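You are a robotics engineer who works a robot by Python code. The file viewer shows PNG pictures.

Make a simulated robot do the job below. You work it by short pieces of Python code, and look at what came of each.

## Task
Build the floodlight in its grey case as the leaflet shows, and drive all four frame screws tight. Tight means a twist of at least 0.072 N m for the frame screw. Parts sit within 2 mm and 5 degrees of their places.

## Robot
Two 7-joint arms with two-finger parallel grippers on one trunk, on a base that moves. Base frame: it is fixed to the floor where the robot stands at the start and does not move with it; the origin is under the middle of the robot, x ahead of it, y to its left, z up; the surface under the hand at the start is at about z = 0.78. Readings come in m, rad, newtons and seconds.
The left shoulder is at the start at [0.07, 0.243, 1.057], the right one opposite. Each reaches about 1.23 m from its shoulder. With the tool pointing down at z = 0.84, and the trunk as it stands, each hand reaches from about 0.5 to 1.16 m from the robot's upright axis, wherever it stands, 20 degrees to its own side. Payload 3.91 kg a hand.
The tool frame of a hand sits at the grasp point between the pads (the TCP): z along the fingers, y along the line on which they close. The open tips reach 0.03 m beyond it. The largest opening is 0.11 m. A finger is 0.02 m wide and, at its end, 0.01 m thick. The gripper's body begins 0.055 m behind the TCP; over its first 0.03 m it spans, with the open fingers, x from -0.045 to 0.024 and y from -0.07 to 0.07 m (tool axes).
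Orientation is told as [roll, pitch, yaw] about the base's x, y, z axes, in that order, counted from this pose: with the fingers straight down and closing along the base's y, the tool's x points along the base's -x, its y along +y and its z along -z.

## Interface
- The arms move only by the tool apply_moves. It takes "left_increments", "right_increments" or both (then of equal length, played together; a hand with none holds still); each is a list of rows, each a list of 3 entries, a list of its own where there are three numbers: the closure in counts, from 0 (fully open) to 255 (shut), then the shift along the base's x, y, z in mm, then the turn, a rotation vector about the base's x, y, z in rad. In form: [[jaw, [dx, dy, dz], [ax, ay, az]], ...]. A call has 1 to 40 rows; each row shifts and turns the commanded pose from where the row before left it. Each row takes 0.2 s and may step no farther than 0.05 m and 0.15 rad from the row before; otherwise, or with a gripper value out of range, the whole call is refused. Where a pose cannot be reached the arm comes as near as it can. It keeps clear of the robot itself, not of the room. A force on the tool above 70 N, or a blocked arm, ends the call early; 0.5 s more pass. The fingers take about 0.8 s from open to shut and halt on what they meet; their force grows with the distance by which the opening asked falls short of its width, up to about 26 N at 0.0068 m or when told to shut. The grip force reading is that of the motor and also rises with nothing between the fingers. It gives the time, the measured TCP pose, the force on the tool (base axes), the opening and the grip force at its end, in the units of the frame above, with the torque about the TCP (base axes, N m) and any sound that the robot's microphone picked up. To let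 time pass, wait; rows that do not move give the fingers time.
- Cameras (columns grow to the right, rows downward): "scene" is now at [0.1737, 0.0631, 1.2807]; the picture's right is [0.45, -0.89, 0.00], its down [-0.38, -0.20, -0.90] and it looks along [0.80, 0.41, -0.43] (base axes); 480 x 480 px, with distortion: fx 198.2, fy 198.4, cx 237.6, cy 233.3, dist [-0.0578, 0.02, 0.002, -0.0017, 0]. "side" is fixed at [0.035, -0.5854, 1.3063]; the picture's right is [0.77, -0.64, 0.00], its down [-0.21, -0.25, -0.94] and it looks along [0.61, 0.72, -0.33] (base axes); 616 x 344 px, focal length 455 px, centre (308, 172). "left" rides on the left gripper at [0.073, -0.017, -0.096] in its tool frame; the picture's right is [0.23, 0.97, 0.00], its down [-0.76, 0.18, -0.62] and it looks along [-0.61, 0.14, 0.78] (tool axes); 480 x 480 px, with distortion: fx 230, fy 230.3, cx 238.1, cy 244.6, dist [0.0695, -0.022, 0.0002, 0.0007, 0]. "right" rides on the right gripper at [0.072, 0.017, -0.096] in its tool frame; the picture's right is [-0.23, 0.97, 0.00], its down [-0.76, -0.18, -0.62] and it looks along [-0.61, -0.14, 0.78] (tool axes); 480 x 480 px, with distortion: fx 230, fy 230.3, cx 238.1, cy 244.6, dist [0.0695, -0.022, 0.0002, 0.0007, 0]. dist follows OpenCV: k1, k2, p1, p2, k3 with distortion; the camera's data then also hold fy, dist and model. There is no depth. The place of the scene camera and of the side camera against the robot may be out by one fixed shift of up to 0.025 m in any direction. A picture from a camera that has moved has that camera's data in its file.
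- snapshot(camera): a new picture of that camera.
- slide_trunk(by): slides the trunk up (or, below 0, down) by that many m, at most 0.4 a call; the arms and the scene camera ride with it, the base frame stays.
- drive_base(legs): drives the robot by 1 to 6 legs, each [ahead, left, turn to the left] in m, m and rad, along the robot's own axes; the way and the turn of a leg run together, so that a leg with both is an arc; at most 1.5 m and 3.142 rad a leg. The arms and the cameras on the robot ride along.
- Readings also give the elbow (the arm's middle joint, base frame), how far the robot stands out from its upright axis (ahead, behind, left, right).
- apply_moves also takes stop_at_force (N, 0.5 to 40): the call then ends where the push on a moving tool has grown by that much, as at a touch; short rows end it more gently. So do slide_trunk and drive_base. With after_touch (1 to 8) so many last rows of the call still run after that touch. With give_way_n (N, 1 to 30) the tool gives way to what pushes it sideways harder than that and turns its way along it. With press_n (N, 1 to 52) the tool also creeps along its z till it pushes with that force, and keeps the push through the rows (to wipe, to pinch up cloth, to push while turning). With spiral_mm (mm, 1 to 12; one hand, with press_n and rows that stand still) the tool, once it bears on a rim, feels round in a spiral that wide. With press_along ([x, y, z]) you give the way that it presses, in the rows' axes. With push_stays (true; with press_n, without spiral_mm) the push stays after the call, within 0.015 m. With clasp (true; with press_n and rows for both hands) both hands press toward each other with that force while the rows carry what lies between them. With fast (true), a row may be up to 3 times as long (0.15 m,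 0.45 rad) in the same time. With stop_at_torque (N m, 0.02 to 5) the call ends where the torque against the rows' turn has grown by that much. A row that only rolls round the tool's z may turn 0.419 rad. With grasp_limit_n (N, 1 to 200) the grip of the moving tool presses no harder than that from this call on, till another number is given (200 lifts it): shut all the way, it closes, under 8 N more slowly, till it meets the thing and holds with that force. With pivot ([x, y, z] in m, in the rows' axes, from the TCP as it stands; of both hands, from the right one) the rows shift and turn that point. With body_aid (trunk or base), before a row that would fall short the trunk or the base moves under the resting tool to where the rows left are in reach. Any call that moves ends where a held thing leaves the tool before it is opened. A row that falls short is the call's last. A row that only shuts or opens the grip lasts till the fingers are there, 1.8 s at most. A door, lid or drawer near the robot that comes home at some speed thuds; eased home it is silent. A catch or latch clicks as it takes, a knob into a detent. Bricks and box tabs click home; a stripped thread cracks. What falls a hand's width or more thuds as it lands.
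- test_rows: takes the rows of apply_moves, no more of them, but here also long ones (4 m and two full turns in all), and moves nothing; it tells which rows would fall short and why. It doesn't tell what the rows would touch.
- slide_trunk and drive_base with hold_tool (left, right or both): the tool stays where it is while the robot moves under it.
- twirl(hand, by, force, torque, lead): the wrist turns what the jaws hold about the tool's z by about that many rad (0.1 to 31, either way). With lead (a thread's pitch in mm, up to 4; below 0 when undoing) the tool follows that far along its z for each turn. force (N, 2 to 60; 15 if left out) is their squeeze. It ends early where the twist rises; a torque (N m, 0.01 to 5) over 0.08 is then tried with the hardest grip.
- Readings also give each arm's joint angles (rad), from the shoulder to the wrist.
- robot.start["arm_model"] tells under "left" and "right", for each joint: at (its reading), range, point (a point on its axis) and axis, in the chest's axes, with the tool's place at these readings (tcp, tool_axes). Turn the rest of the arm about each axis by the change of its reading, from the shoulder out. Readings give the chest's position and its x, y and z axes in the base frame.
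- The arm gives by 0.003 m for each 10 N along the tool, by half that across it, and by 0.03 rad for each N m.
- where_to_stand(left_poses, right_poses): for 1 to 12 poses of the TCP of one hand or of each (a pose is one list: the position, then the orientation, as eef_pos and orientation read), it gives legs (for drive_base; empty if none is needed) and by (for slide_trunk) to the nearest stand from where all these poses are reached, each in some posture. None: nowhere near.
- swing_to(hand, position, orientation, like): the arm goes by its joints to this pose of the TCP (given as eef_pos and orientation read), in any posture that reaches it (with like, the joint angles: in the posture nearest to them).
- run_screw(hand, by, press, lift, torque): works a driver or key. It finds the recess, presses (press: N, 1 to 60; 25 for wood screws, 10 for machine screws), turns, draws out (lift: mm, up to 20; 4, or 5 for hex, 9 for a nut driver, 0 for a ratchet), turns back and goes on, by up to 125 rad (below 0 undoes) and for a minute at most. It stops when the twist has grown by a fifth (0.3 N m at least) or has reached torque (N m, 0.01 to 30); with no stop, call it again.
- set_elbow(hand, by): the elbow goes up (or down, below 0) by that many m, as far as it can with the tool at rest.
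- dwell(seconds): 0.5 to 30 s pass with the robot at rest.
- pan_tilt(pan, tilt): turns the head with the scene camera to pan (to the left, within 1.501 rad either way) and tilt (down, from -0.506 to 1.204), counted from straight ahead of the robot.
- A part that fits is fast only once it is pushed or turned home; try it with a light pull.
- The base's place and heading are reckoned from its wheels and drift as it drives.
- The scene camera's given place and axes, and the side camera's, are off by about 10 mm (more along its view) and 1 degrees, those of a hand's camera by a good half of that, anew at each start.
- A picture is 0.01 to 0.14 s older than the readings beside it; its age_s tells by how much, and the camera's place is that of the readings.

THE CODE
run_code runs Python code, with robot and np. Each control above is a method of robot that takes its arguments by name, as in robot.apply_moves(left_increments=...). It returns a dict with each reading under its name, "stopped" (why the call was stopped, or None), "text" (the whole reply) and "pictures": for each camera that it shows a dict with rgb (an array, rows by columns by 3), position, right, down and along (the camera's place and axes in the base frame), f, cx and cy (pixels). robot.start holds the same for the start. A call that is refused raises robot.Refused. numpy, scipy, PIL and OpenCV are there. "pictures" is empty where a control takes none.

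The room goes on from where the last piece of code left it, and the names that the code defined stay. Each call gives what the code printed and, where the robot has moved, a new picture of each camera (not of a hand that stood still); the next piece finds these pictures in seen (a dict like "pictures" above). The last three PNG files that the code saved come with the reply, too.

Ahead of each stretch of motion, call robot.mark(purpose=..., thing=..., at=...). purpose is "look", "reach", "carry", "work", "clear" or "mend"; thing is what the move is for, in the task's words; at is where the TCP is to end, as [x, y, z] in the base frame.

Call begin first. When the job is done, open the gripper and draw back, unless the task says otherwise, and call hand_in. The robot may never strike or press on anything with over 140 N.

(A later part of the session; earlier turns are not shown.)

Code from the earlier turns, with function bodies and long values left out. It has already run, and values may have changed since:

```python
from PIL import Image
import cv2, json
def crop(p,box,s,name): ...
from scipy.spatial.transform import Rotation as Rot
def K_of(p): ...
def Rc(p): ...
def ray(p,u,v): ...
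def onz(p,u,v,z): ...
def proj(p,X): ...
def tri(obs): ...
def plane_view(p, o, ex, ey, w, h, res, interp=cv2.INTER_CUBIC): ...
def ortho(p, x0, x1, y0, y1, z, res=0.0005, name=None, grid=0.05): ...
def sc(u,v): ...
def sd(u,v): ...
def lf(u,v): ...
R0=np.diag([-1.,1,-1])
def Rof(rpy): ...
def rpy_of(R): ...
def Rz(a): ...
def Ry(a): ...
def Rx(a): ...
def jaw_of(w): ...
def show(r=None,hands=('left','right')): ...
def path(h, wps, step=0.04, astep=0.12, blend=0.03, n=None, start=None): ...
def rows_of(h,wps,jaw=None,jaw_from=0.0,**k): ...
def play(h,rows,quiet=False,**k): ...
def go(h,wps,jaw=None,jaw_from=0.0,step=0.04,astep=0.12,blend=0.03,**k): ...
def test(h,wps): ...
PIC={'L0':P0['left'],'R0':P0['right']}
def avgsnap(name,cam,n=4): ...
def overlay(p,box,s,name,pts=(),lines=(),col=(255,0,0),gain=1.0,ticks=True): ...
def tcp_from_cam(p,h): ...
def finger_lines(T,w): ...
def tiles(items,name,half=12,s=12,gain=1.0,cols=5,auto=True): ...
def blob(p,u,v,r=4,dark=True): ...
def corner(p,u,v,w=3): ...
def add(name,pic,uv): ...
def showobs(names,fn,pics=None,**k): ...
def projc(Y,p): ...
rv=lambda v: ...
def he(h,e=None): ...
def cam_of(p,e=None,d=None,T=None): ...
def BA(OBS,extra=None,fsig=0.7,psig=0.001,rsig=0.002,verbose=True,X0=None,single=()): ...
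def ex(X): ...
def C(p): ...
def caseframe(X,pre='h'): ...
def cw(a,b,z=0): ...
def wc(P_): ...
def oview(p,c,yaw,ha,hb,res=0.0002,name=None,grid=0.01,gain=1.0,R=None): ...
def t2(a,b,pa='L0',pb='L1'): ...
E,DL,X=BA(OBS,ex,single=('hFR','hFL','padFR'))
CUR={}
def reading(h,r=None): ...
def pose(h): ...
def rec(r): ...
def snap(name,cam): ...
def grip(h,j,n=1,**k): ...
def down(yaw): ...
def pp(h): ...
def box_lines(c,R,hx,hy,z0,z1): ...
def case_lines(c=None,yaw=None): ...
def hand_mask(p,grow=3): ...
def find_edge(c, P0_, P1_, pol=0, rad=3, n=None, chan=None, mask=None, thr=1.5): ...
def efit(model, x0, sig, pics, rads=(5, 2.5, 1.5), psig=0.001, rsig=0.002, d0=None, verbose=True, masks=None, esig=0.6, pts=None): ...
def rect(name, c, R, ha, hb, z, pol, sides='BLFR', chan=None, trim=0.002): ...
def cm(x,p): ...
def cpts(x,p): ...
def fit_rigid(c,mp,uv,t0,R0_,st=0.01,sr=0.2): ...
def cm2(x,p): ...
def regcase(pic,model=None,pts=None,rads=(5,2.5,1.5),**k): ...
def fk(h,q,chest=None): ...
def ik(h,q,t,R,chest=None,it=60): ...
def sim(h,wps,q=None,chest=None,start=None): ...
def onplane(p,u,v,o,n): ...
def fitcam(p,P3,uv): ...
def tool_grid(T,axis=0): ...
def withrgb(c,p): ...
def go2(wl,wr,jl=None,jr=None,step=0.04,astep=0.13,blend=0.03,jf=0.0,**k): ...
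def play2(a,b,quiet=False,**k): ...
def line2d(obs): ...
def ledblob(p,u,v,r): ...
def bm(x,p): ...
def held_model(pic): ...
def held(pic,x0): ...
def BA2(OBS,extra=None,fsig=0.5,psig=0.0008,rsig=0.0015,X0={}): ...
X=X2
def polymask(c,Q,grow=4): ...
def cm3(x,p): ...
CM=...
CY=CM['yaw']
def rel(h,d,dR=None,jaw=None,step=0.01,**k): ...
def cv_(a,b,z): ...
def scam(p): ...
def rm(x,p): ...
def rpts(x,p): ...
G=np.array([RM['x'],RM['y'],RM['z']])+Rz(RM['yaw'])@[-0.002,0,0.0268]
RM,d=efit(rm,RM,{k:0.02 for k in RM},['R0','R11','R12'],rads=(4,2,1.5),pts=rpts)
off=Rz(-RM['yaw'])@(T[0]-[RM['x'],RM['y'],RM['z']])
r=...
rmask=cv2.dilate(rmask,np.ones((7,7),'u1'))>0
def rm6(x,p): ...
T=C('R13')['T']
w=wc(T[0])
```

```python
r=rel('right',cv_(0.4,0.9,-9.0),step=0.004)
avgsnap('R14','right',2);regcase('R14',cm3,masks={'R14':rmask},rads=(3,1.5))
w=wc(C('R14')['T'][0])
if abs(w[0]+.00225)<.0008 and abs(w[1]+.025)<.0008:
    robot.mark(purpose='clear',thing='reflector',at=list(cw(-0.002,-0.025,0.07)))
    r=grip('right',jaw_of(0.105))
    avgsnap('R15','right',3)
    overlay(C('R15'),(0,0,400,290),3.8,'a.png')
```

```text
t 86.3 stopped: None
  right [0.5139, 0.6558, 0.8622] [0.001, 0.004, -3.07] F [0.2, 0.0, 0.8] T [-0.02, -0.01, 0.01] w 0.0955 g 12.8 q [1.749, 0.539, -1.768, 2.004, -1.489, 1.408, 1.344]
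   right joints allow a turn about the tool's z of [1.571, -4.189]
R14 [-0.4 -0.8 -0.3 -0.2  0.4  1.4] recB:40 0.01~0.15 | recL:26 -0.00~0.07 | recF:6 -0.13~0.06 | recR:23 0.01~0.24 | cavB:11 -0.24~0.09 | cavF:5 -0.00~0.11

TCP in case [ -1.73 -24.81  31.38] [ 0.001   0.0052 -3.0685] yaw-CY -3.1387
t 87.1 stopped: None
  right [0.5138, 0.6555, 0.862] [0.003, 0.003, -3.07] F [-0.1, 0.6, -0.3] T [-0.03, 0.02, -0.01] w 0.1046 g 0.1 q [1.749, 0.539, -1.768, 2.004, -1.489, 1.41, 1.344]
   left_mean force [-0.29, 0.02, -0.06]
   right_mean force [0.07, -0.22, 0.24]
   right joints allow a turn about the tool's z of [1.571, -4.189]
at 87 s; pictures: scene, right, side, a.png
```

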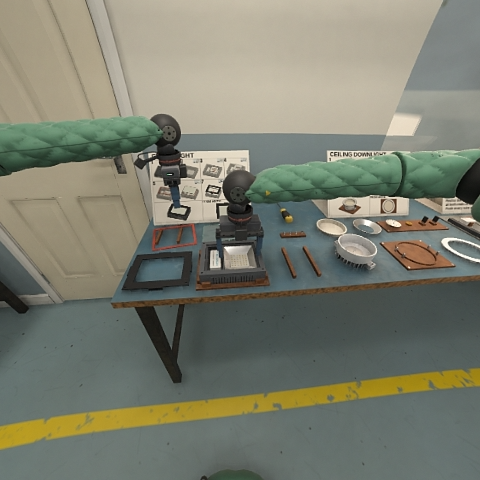

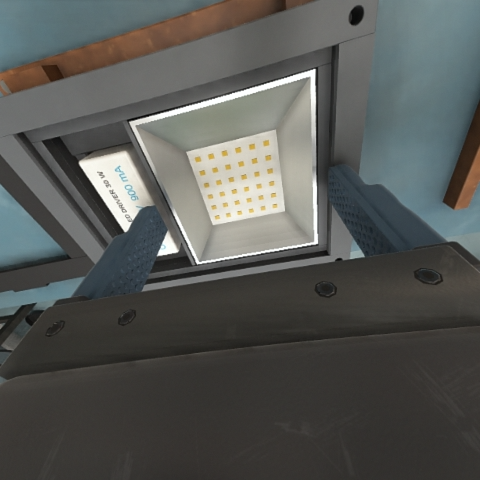

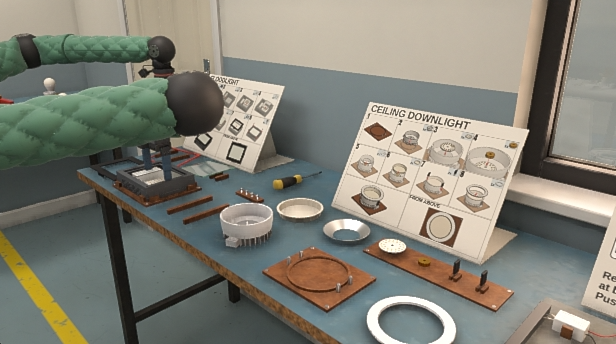

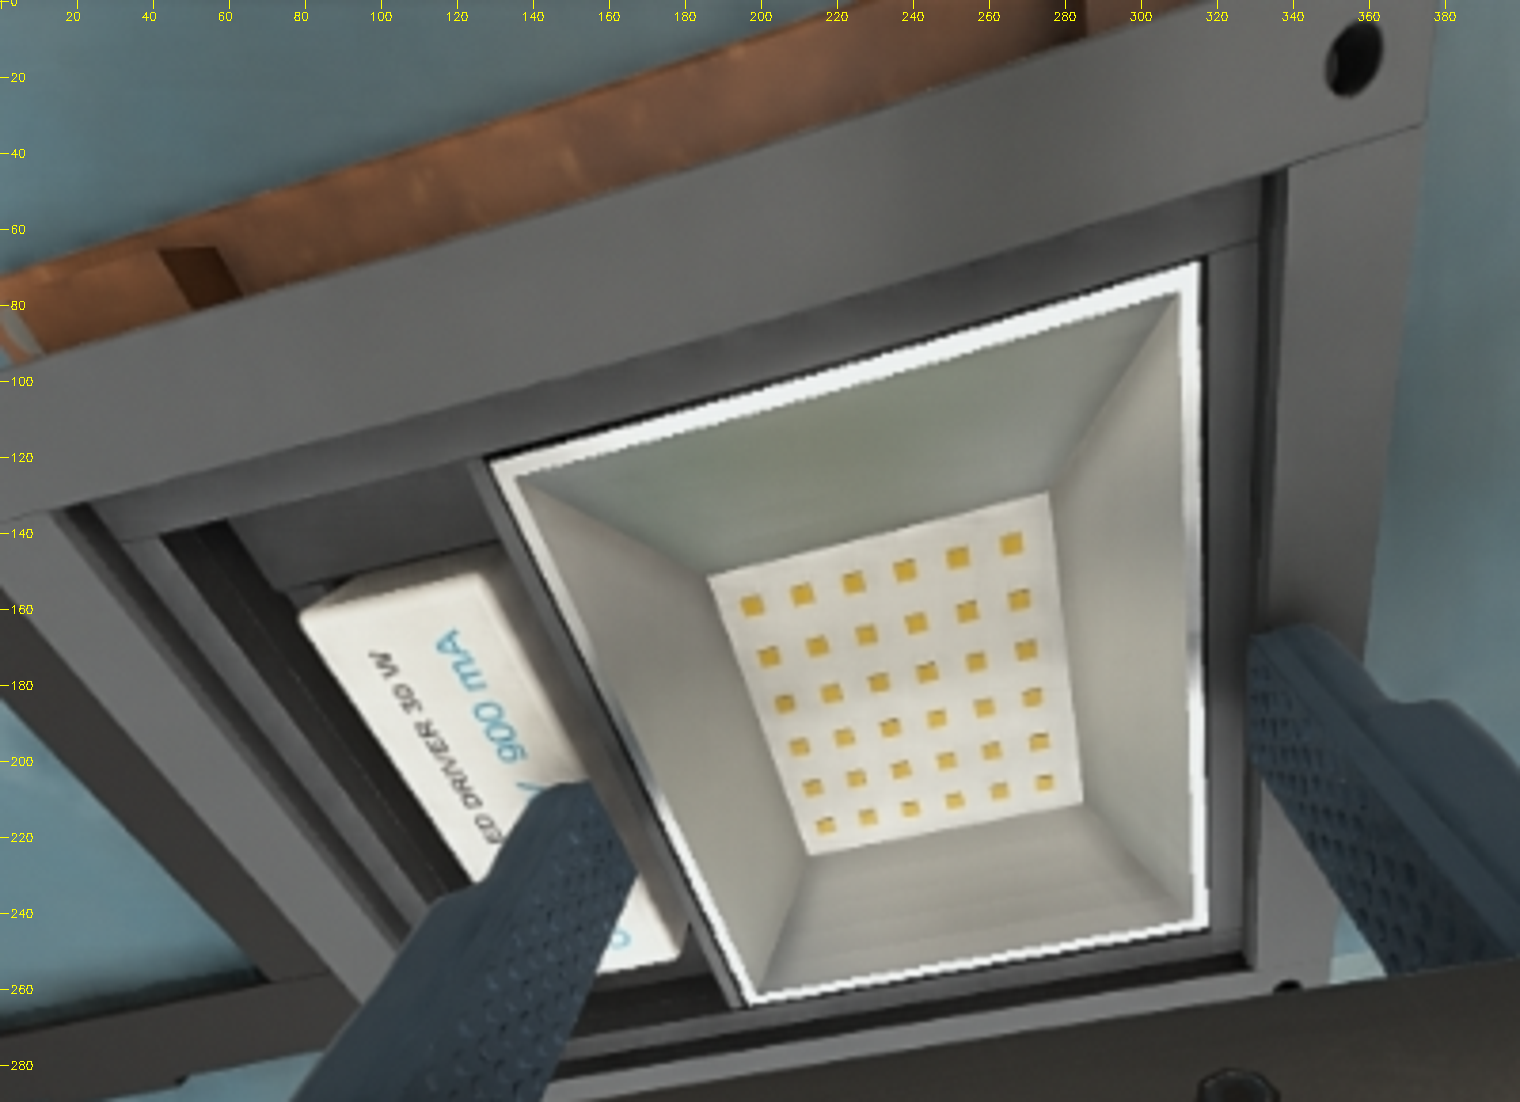

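```python
def cmr(x,p):
    c=np.array([x['x'],x['y'],x['z']]);R=Rz(x['yaw'])
    return rect('rec',c,R,x['ra'],x['rb'],0,-1)
regcase('R15',cmr,rads=(3,1.5))
def rm7(x,p):
    c=cw(x['a'],x['b'],x['z']);R=Rz(CY)@rv([x['rx'],x['ry'],x['rz']]);s=x['s']
    return rect('t',c,R,RM['ta']*s,RM['tb']*s,0,1)+rect('b',c,R,RM['ba']*s,RM['bb']*s,-RM['h']*s,1)
efit(rm7,dict(a=0,b=-.025,z=-.0075,rx=0,ry=0,rz=0,s=.99),dict(a=.005,b=.005,z=.005,rx=.05,ry=.05,rz=.05),['R15'],psig=None,rads=(2,1.5))
RED=[1,-.5,-.5]
def fr6(x): return np.array([x['x'],x['y'],x['z']]),Rz(x['yaw'])@Ry(x['ry'])@Rx(x['rx'])
def gm(x,p):
    c,R=fr6(x);return rect('o',c,R,x['oa'],x['ob'],0,1,chan=RED)+rect('i',c,R,x['ia'],x['ib'],0,-1,chan=RED)
c_=np.mean([X[k] for k in('gkFR','gkFL','gkBR','gkBL')],0)
GM=dict(x=c_[0],y=c_[1],z=c_[2],yaw=.241,ry=-.146,rx=0,oa=.0592,ob=.0792,ia=.0525,ib=.0725)
GM,d=efit(gm,GM,{k:0.02 for k in GM},['L1','L8','L9','L10'],rads=(2.5,1.5),psig=0.0006,rsig=0.001)
c_,R_=fr6(GM)
ims=[oview(cam_of(k,None,d[k]),c_,0,0.075,0.095,0.00025,None,R=R_) for k in('L1','L8','L9','L10')]
Image.fromarray(np.vstack([np.hstack(ims[:2]),np.hstack(ims[2:])])).save('a.png')
ims=[overlay(PIC['L3'],(160,230,270,290),8,None),overlay(PIC['R9'],(0,180,110,240),8,None),overlay(PIC['L7'],(0,160,110,220),8,None),overlay(PIC['L8'],(250,30,360,90),8,None)]
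Image.fromarray(np.vstack([np.hstack(ims[:2]),np.hstack(ims[2:])])).save('b.png')
```

```text
R15 [-0.5 -0.9 -0.3  0.2  0.7  1.8] recB:40 0.01~0.15 | recL:24 0.00~0.07 | recF:36 -0.01~0.10 | recR:27 0.01~0.20

TCP in case [ -1.87 -25.12  31.18] [ 0.0014  0.0043 -3.068 ] yaw-CY -3.1382
R15 [-0.5 -0.9 -0.3  0.2  0.7  1.8] tB:30 -0.01~0.08 | tL:34 -0.06~0.08 | tF:30 -0.00~0.10 | tR:34 -0.00~0.17 | bB:17 0.13~0.09 | bL:17 0.13~0.08 | bF:17 -0.00~0.09 | bR:17 0.13~0.12
a=-0.49(0.04)  b=-25.02(0.09)  z=-7.58(0.13)  rx=0.47(4.80)  ry=2.02(2.42)  rz=4.70(1.20)
L1 [ 0.7 -0.4 -0.2 -0.6 -0.6 -0.4] oB:17 0.12~0.03 | oL:38 0.18~0.07 | oF:40 0.13~0.08 | oR:38 0.13~0.10 | iB:16 -0.63~0.14 | iL:33 -0.26~0.25 | iF:40 -0.12~0.10 | iR:33 -0.12~0.06
L8 [-0.7 -0.5  0.4 -0.2  0.4 -0.1] oB:34 -0.12~0.16 | oL:24 0.00~0.09 | oF:40 -0.01~0.05 | oR:38 -0.13~0.09 | iB:35 0.01~0.10 | iL:22 -0.12~0.38 | iF:40 0.00~0.06 | iR:33 0.12~0.08
L9 [-0.3  0.7 -0.6  0.4  0.3 -0. ] oB:36 0.12~0.15 | oL:38 -0.12~0.09 | oF:40 -0.01~0.07 | oR:32 0.25~0.06 | iB:38 0.00~0.09 | iL:33 0.13~0.10 | iF:40 0.13~0.08 | iR:29 -0.25~0.10
L10 [ 0.4  0.2  0.3  0.2 -0.2  0.1] oB:40 0.00~0.13 | oL:19 -0.12~0.05 | oF:38 -0.13~0.08 | oR:38 0.13~0.06 | iB:40 -0.11~0.08 | iL:29 0.00~0.11 | iF:40 0.13~0.08 | iR:33 -0.12~0.06
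x=672.42(0.36)  y=902.72(0.34)  z=788.77(0.82)  yaw=239.09(0.80)  ry=-125.27(3.39)  rx=2.29(1.98)  oa=59.45(0.17)  ob=79.33(0.21)  ia=52.03(0.15)  ib=72.07(0.19)
at 87 s; pictures: a.png, b.png
```

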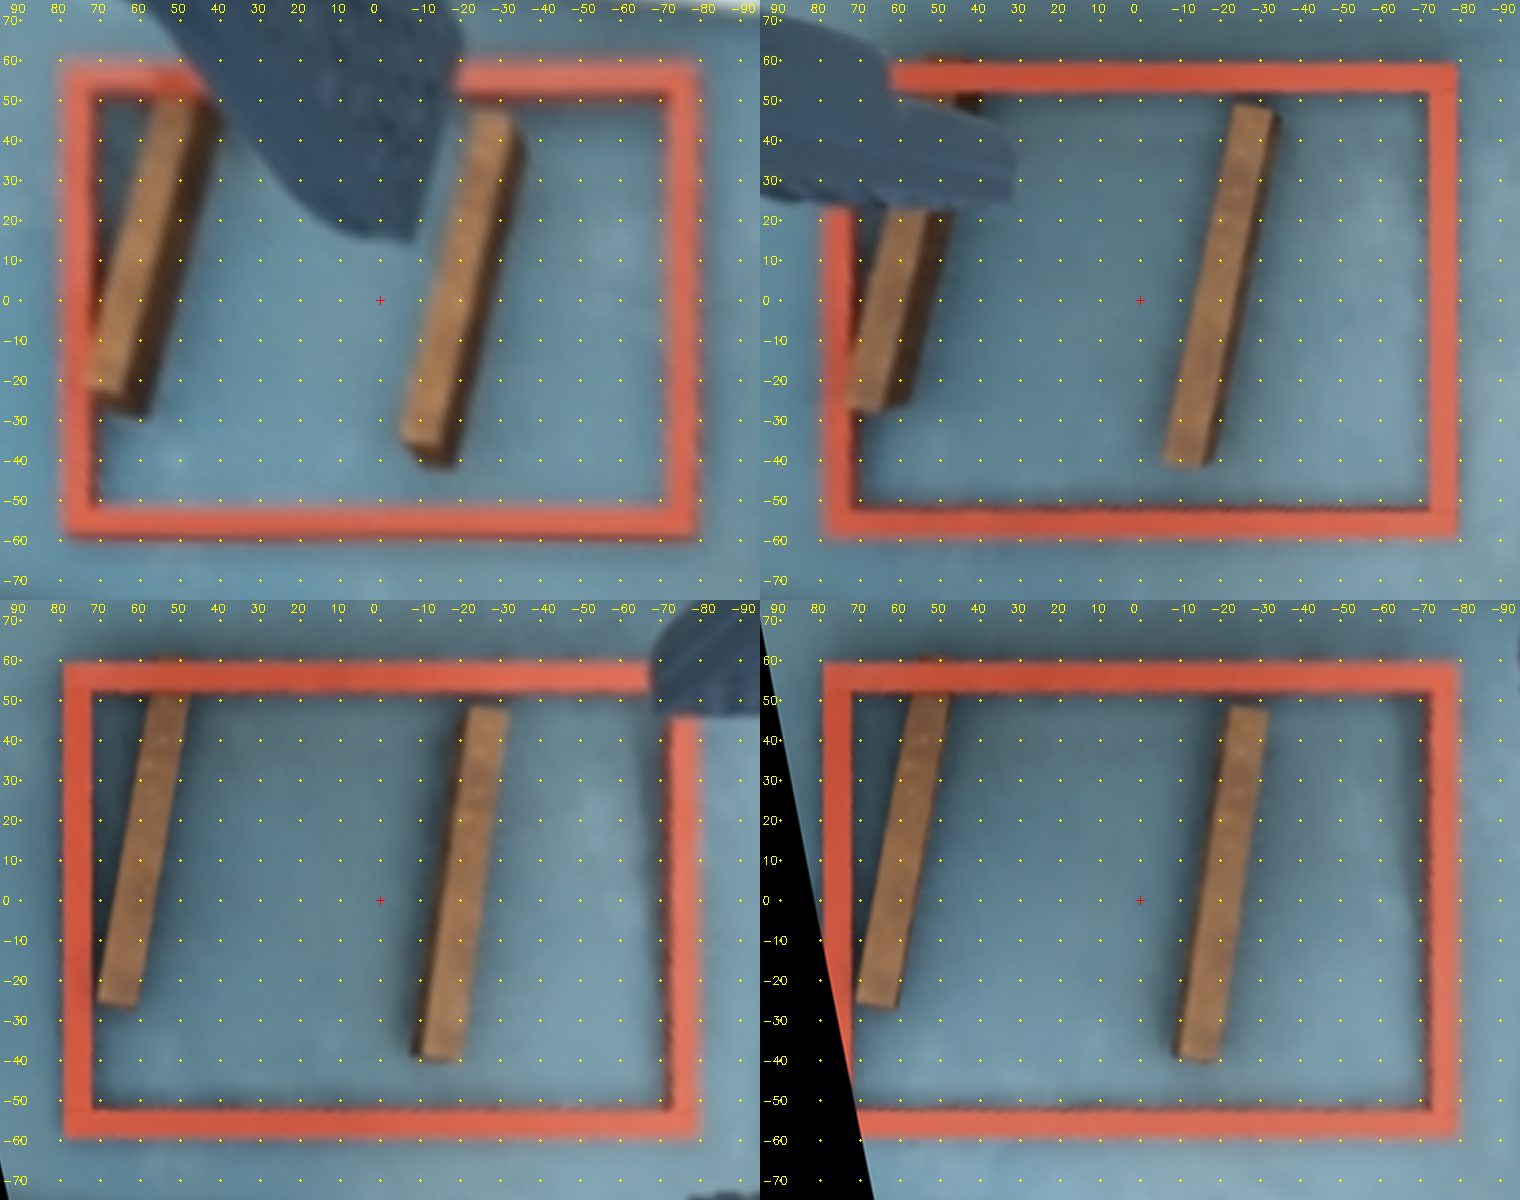

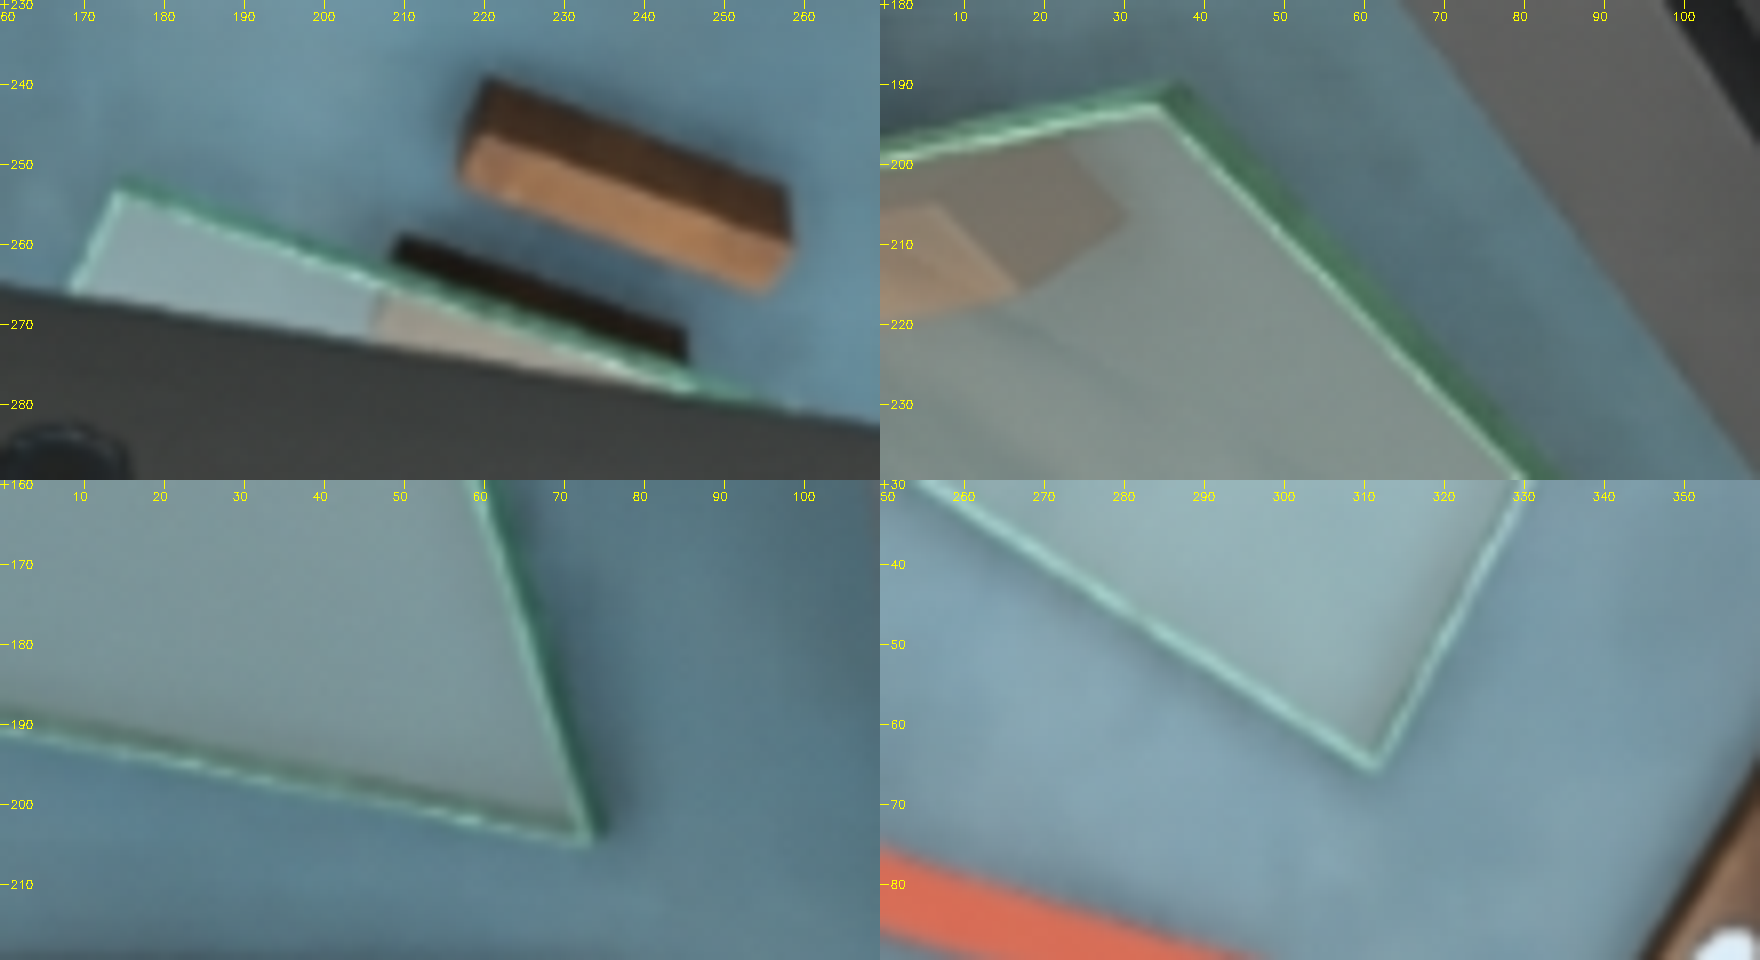

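```python
c_,R_=fr6(GM);Rg=R_@Rz(-np.pi/2)@R0;G=c_+R_@[0.0557,0,0.027]
robot.mark(purpose='reach',thing='gasket',at=list(G))
t,R=pose('right')
r=go2([(G+R_@[0,0,0.05],Rg),(G+R_@[0,0,0.012],None)],[(t+[0,0,0.04],None),([0.70,0.53,0.92],down(CY+np.pi/2))],jl=jaw_of(0.024),jr=jaw_of(0.06))
avgsnap('L12','left',3);avgsnap('R16','right',3)
GM,d=efit(gm,GM,{k:0.02 for k in GM},['L1','L8','L9','L10','L12'],rads=(4,2,1.5),psig=0.0008,rsig=0.001);DL['L12']=d['L12']
c_,R_=fr6(GM);T=C('L12')['T'];print(R_.T@(T[0]-c_),Rot.from_matrix(R_.T@T[1]@R0@Rz(np.pi/2)).as_rotvec())
overlay(C('L12'),(0,0,480,310),3.2,'a.png',lines=[s[1:3] for s in gm(GM,0)],col=(0,255,0));
```

```text
t 90.8 stopped: None
  left [0.7217, 0.9165, 0.8347] [0.122, 0.005, -1.329] F [-0.5, 0.2, -0.1] T [-0.01, 0.02, 0.0] w 0.0239 g 0.0 q [1.682, 0.798, -1.77, 1.667, 1.515, -1.391, -0.426]
  right [0.7, 0.5307, 0.9221] [-0.003, 0.004, 1.636] F [0.6, 0.8, 0.8] T [0.01, 0.02, 0.02] w 0.0595 g 0.0 q [1.836, 0.593, -1.826, 1.606, -1.367, 1.456, 2.452]
   left joints allow a turn about the tool's z of [2.443, -3.316]
   right joints allow a turn about the tool's z of [0.524, -5.411]
L1 [ 1.  -0.6 -0.4 -0.5 -0.4 -0.4] oB:17 0.25~0.05 | oL:38 0.18~0.06 | oF:40 0.13~0.08 | oR:38 0.14~0.09 | iB:16 -0.51~0.13 | iL:33 -0.38~0.24 | iF:40 -0.13~0.10 | iR:33 -0.24~0.06
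L8 [-0.8 -0.8  0.6 -0.3  0.3 -0.1] oB:34 -0.12~0.17 | oL:24 0.11~0.12 | oF:40 0.01~0.06 | oR:38 0.00~0.08 | iB:35 -0.01~0.10 | iL:22 -0.09~0.39 | iF:40 0.00~0.07 | iR:33 0.12~0.10
L9 [-0.3  0.4 -0.7  0.1  0.2  0.1] oB:36 0.12~0.14 | oL:38 -0.01~0.09 | oF:40 -0.11~0.07 | oR:32 0.25~0.05 | iB:38 -0.02~0.09 | iL:33 -0.01~0.09 | iF:40 0.12~0.08 | iR:29 -0.26~0.08
L10 [ 0.5 -0.   0.2  0.  -0.   0.1] oB:40 0.00~0.15 | oL:19 -0.01~0.06 | oF:38 -0.12~0.09 | oR:38 0.13~0.07 | iB:40 -0.02~0.08 | iL:29 -0.02~0.12 | iF:40 0.12~0.07 | iR:33 -0.25~0.08
L12 [-0.3  1.   0.3  0.3 -0.2 -0.2] oB:37 -0.12~0.09 | oL:22 -0.25~0.15 | oF:32 0.22~0.07 | iB:31 0.24~0.13 | iL:29 0.15~0.10 | iF:34 -0.40~0.59
x=672.48(0.40)  y=902.43(0.38)  z=788.77(0.80)  yaw=239.44(0.68)  ry=-119.53(3.34)  rx=2.15(1.59)  oa=59.45(0.17)  ob=79.26(0.21)  ia=52.03(0.15)  ib=72.11(0.19)
[0.0556 0.0015 0.0395] [ 0.003  -0.002   0.0019]
at 91 s; pictures: scene, right, left, side, a.png
```

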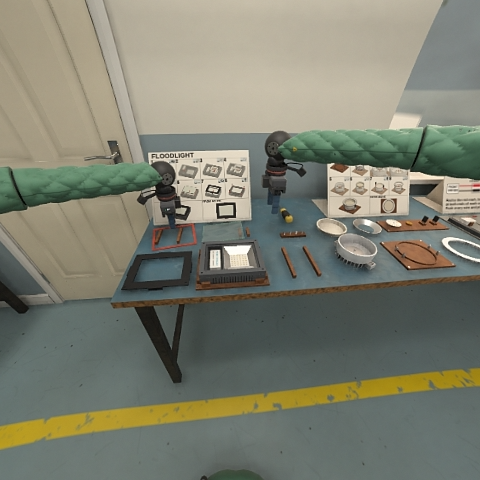

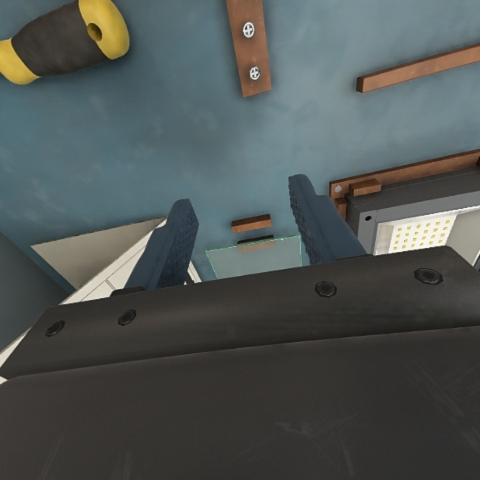

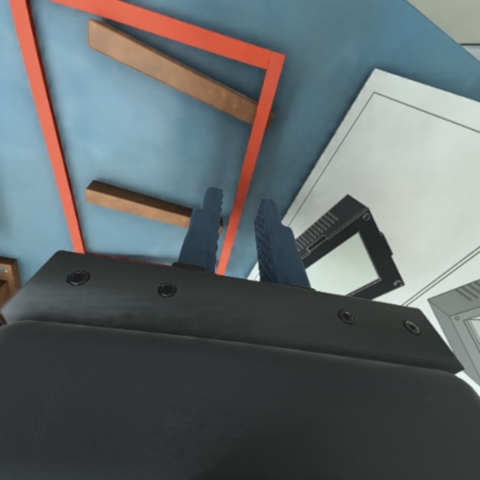

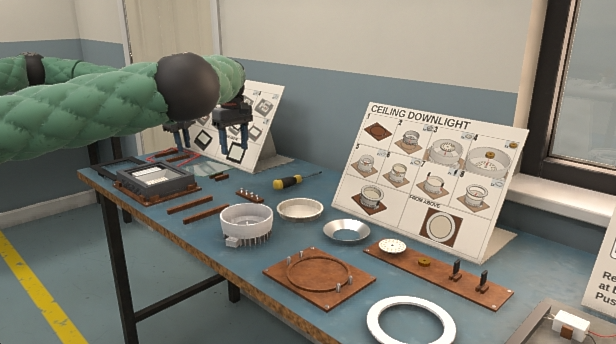

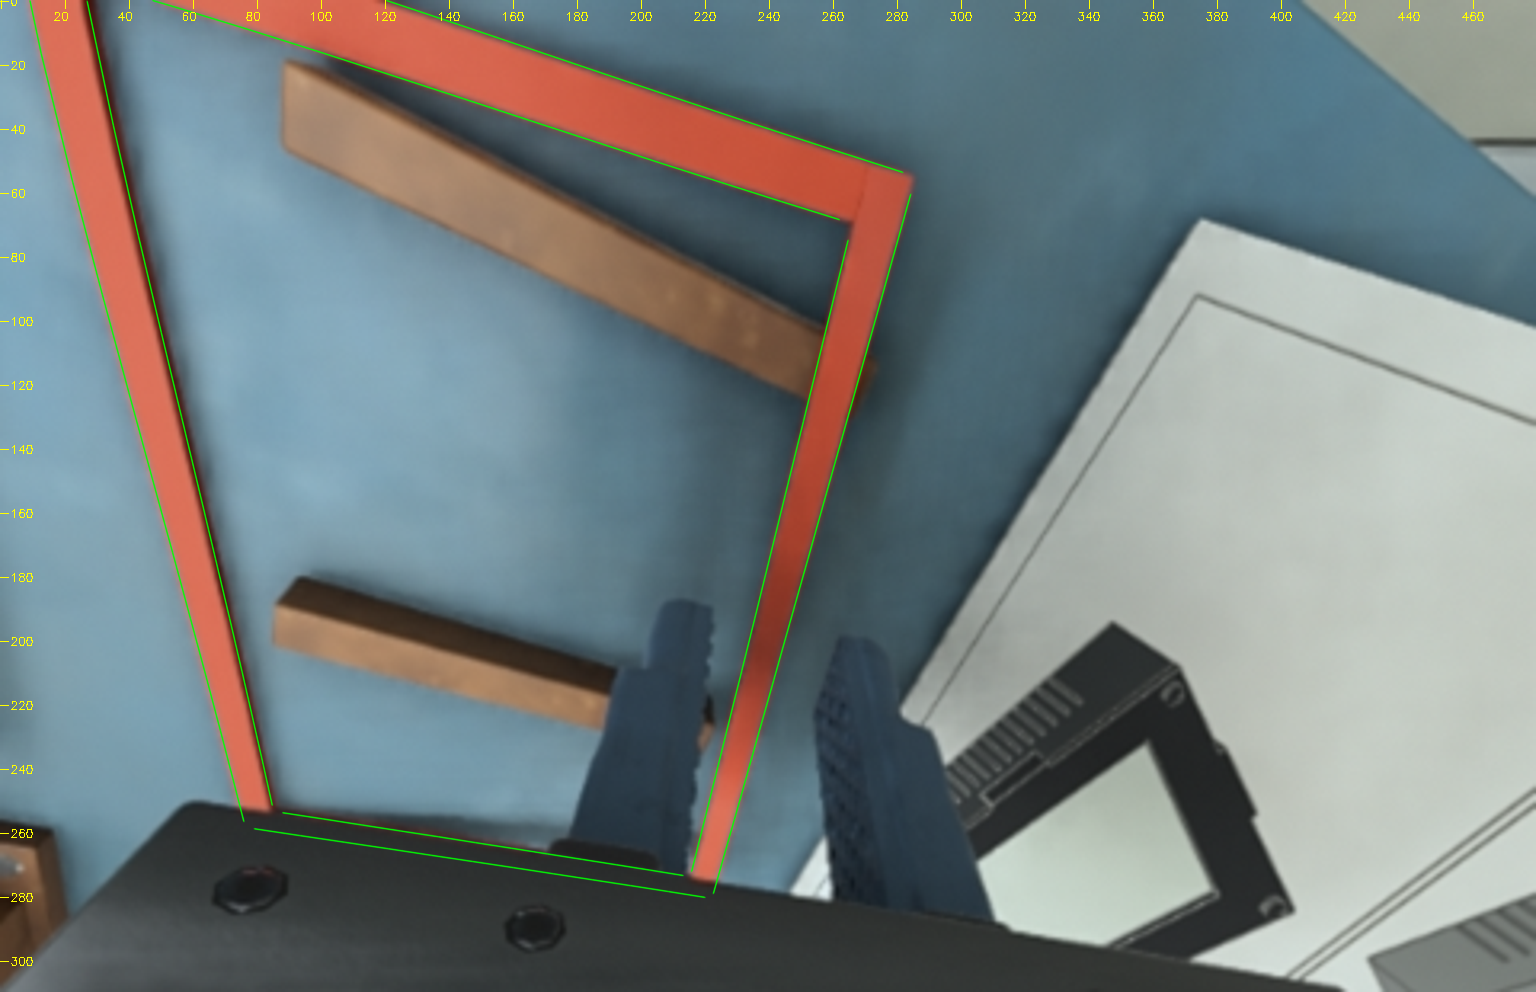

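```python
CUR['left']=C('L12')['T']
G=c_+R_@[0.0557,0.0005,0.0273]
r=go('left',[(G,None)],step=0.006)
r=grip('left',jaw_of(0.002))
avgsnap('L13','left',2)
if 0.004<r['left_width']<0.01 and r['left_grasp_force']>5:
    Rp=Rz(CY)@Ry(-0.05)      # gasket attitude for setting in: front bar low
    def tcp_for(cg,Rg_): return cg+Rg_@[0.0557,0.0005,0.0273],Rg_@Rz(-np.pi/2)@R0
    robot.mark(purpose='carry',thing='gasket',at=list(tcp_for(cw(0,0,0.0),Rp)[0]))
    t,R=pose('left')
    r=go('left',[(t+[0,0,0.035],None),(t+[-0.02,-0.02,0.075],None),tcp_for(cw(0,0,0.04),Rp),tcp_for(cw(0,0,0.010),Rp)],step=0.03,blend=0.02);pp('left')
avgsnap('L14','left',3)
overlay(C('L14'),(0,0,480,310),3.2,'a.png',lines=[s[1:3] for s in cmr(CM,0)],col=(0,255,0));
```

```text
t 92.0 stopped: None
  left [0.7228, 0.9147, 0.8223] [0.122, 0.005, -1.329] F [-0.2, -0.2, -0.4] T [0.0, 0.0, -0.02] w 0.0239 g 0.0 q [1.686, 0.791, -1.794, 1.662, 1.515, -1.368, -0.424]
   left joints allow a turn about the tool's z of [2.443, -3.316]
t 93.4 stopped: None
  left [0.7229, 0.9148, 0.8226] [0.124, 0.003, -1.329] F [-0.1, 0.3, 0.3] T [0.0, -0.02, -0.01] w 0.0059 g 13.4 q [1.684, 0.792, -1.792, 1.663, 1.513, -1.367, -0.424]
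   left_mean force [-0.07, -0.03, -0.12]
   right_mean force [-0.09, -0.23, -0.09]
   left joints allow a turn about the tool's z of [2.443, -3.316]
t 97.5 stopped: None
  left [0.569, 0.6851, 0.8711] [0.057, -0.003, -1.501] F [0.1, 0.0, 1.3] T [-0.03, -0.01, -0.01] w 0.0059 g 13.1 q [1.724, 0.567, -1.731, 1.925, 1.602, -1.44, -0.124]
   left joints allow a turn about the tool's z of [2.793, -3.142]
  cam-TCP left [0.5678 0.6854 0.8701] [ 0.0575 -0.003  -1.5026]
at 98 s; pictures: scene, left, side, a.png
```

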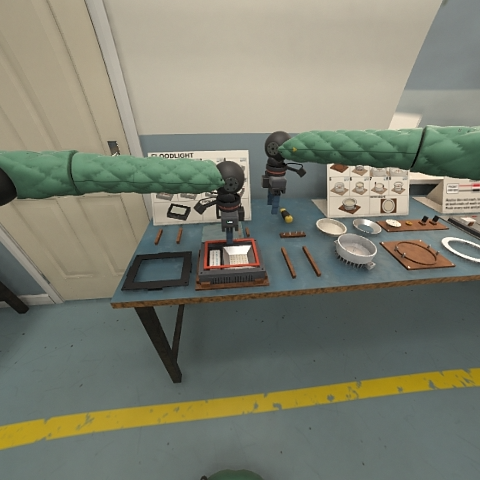

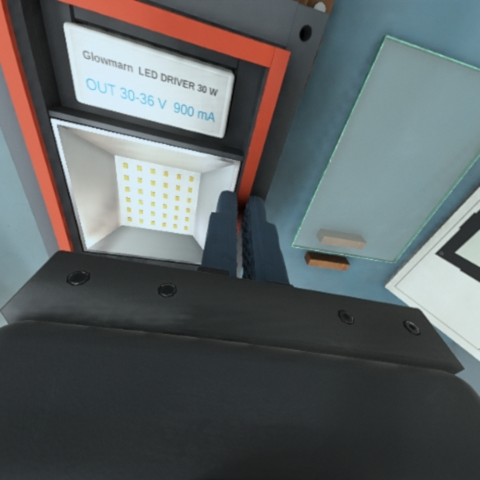

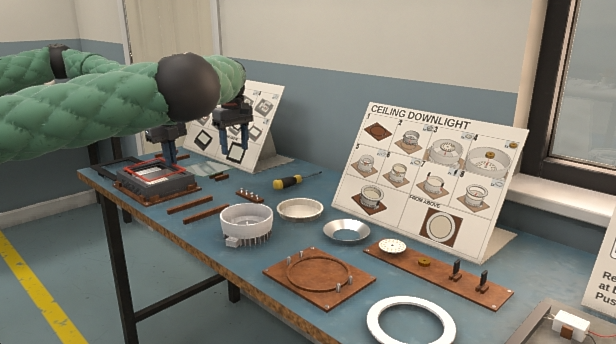

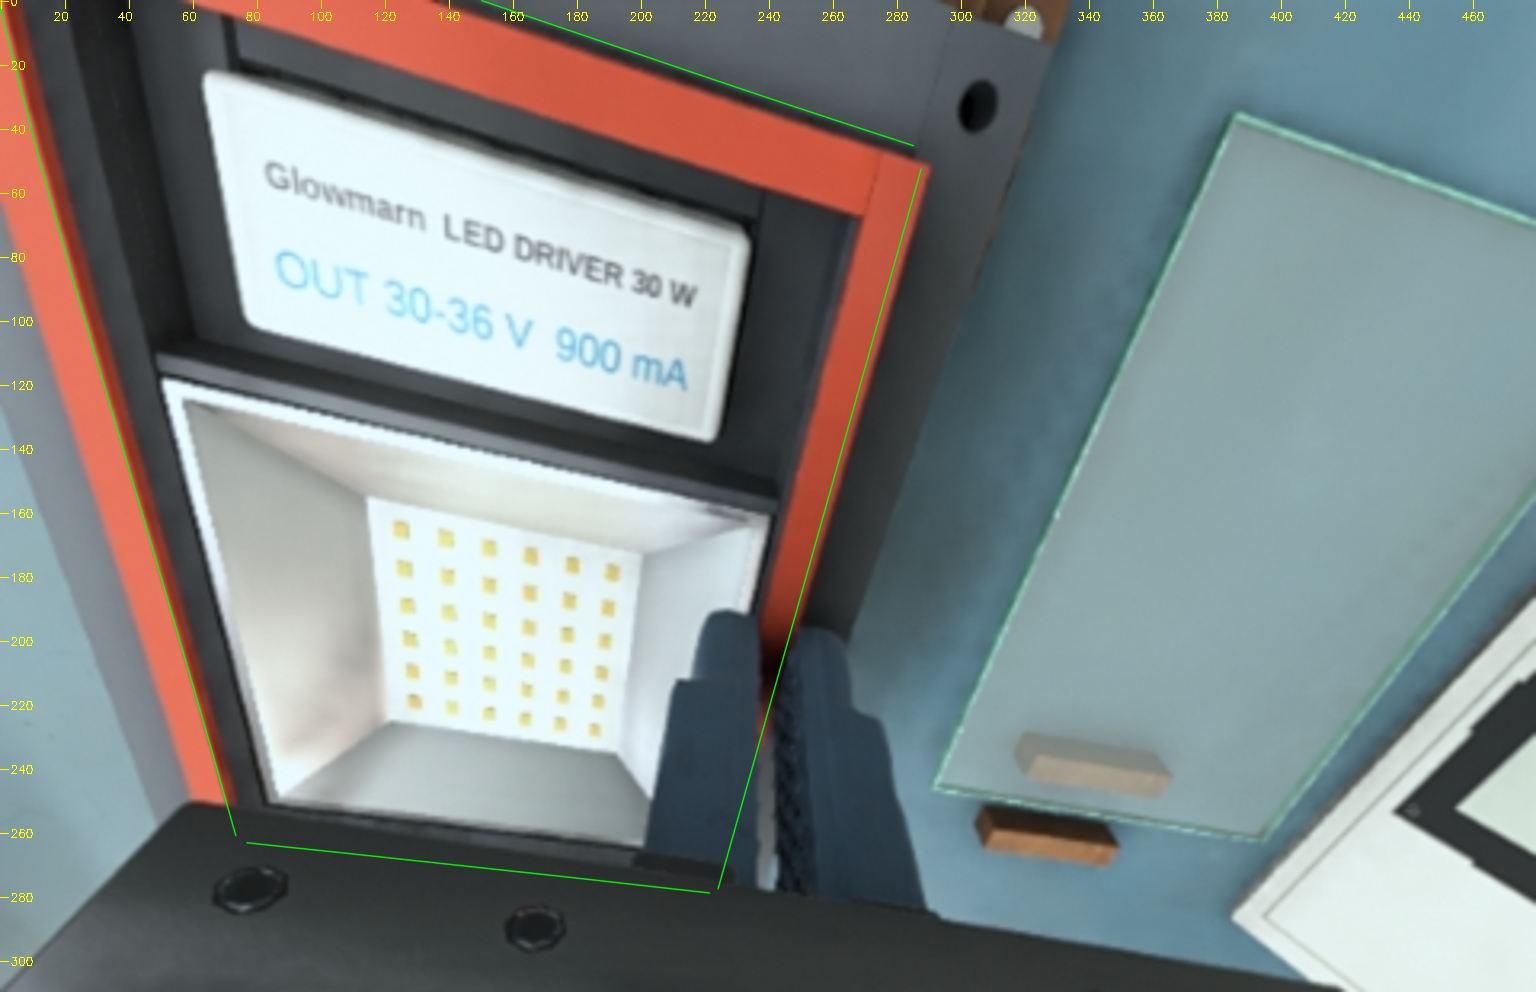

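```python
RF=dict(a=-.00049,b=-.02502,z=-.00758,rx=0.0005,ry=.002,rz=.0047,s=.99)
regcase('R10',cmr,rads=(3,1.5))
LED={}
for sa in(1,-1):
    for sb in(1,-1):
        o=[]
        for k in('R10','R15'):
            uv=proj(C(k),cw(sa*.0225,-.025+sb*.0225,-.023))[0];o.append((C(k),*ledblob(k,*uv,4)))
        Q,e=tri(o);LED[sa,sb]=Q;print(wc(Q)*1000,e)
def autopts(pic,hs=(),led=True,r=9):
    c=C(pic);o=[]
    if led: o+=[('led',Q,ledblob(pic,*proj(c,Q)[0],4)) for Q in LED.values()]
    for sa,sb,uv in hs: o.append(('h',cw(sa*CM['ha'],sb*CM['hb']),uv))
    return o
pp_=autopts('L14',[(1,1,(305.3,32.8))])
regcase('L14',lambda x,p:rm7(RF,p)[:4],pts=lambda x,p:pp_,rads=(2.5,1.5))
def gmc(x,p):
    c=cw(x['a'],x['b'],x['z']);R=Rz(CY)@rv([x['rx'],x['ry'],x['rz']])
    return rect('o',c,R,GM['oa']-.0002,GM['ob']-.0002,.0008,1,'BLF',chan=RED)+rect('i',c,R,GM['ia']+.0002,GM['ib']+.0002,-.0008,-1,'BLF',chan=RED)
GC,_=efit(gmc,dict(a=0,b=0,z=.01,rx=0,ry=-.05,rz=0),dict(a=.005,b=.005,z=.002,rx=.01,ry=.03,rz=.05),['L14'],psig=None,rads=(4,2,1.5))
overlay(C('L14'),(0,0,480,310),3.2,'a.png',lines=[s[1:3] for s in gmc(GC,0)],col=(0,255,0));
```

```text
R10 [-0.8  0.1  1.1  0.4 -0.   2.7] recB:24 -0.00~0.04 | recF:17 0.01~0.20 | recR:38 -0.01~0.18

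TCP in case [ -0.42 -25.86  54.97] [0.0018 0.0005 1.6447] yaw-CY 1.5745
[ 22.1956  -2.0773 -22.651 ] [array([0.1, 0.1]), array([ 0.1, -0.2])]
[ 22.247  -47.0073 -22.4953] [array([0.2, 0.2]), array([ 0.2, -0.2])]
[-22.5339  -2.1685 -22.6627] [array([0.1, 0.2]), array([ 0.2, -0.2])]
[-22.6531 -46.9366 -22.7263] [array([0.1, 0.1]), array([ 0.1, -0.1])]
L14 [ 1.6  0.5  0.  -2.6 -0.3  1.7] tB:5 0.24~0.05 | tL:34 -0.15~0.10 | tF:28 -0.09~0.06 | tR:1 0.15~0.00 | led [-0.   0.2] | led [0.2 0.2] | led [0.4 0.3] | led [0.2 0.1] | h [-0.2  0. ]

TCP in case [54.44  0.53 40.56] [ 0.0576 -0.0056 -1.5009] yaw-CY -1.5711
L14 [ 1.6  0.5  0.  -2.6 -0.3  1.7] oB:16 0.01~0.11 | oL:19 0.39~0.15 | oF:24 0.94~0.21 | iB:16 -0.14~0.10 | iL:26 -0.26~0.13 | iF:33 -0.27~0.10
a=0.25(0.23)  b=-0.27(0.04)  z=11.24(0.47)  rx=-11.73(2.90)  ry=-62.96(13.59)  rz=1.52(1.27)
at 98 s; pictures: a.png
```

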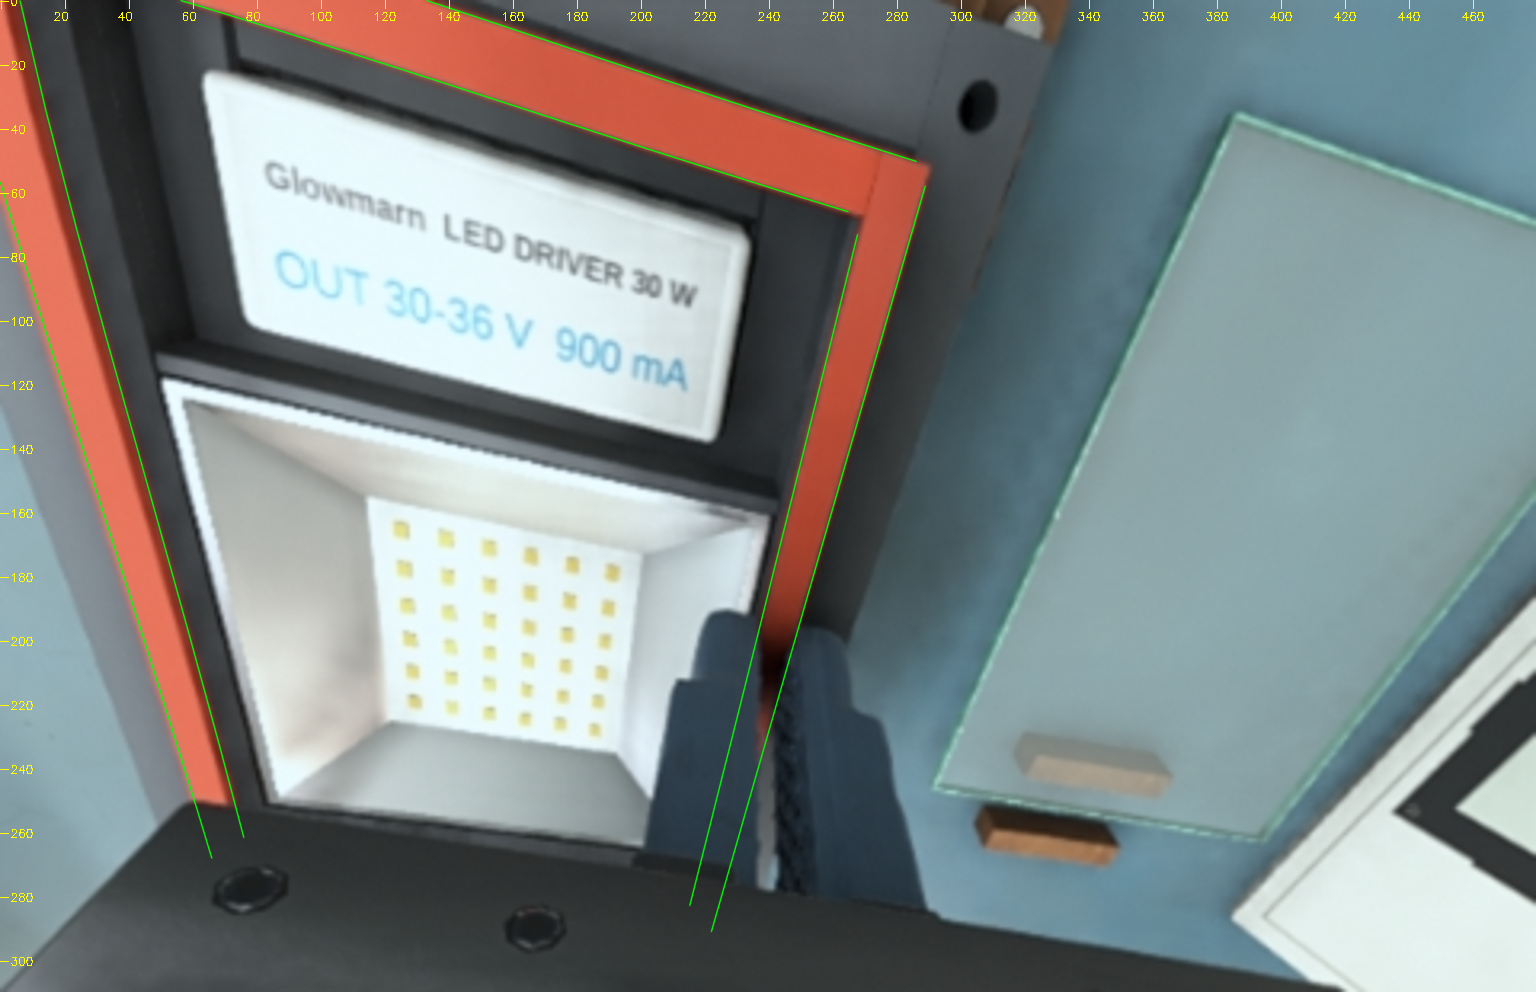

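```python
r=rel('left',cv_(-0.3,0.2,-10.3),step=0.004)
avgsnap('L15','left',2)
DL['L15']=DL['L14'].copy();pp_=autopts('L15')
regcase('L15',lambda x,p:rm7(RF,p)[:4],pts=lambda x,p:pp_,rads=(2.5,1.5))
GC2,_=efit(gmc,{**GC,'z':GC['z']-.0103},dict(a=.005,b=.005,z=.001,rx=.002,ry=.002,rz=.05),['L15'],psig=None,rads=(3,2,1.5))
overlay(C('L15'),(0,0,400,290),3.8,'a.png');
```

```text
t 98.7 stopped: None
  left [0.5708, 0.6866, 0.8614] [0.055, -0.002, -1.501] F [0.7, 0.4, 0.7] T [0.02, -0.03, 0.02] w 0.0059 g 13.4 q [1.714, 0.569, -1.737, 1.922, 1.588, -1.433, -0.126]
   left joints allow a turn about the tool's z of [2.793, -3.142]
L15 [ 1.9  1.   1.5 -0.8 -0.   0.9] tB:4 0.70~0.10 | tL:34 -0.11~0.08 | tF:23 -0.11~0.35 | led [-0.2  0.2] | led [-0. -0.] | led [0.5 0.4] | led [ 0.4 -0.2]

TCP in case [55.92  2.03 31.6 ] [ 0.0568 -0.0028 -1.5004] yaw-CY -1.5706
L15 [ 1.9  1.   1.5 -0.8 -0.   0.9] oB:16 -0.12~0.15 | oL:19 0.35~0.16 | oF:17 1.18~0.18 | iB:16 0.01~0.13 | iL:26 -0.28~0.14 | iF:33 -0.20~0.21
a=1.57(0.07)  b=1.17(0.04)  z=3.32(0.13)  rx=-11.35(1.68)  ry=-62.83(1.98)  rz=4.62(1.09)
at 99 s; pictures: scene, left, side, a.png
```

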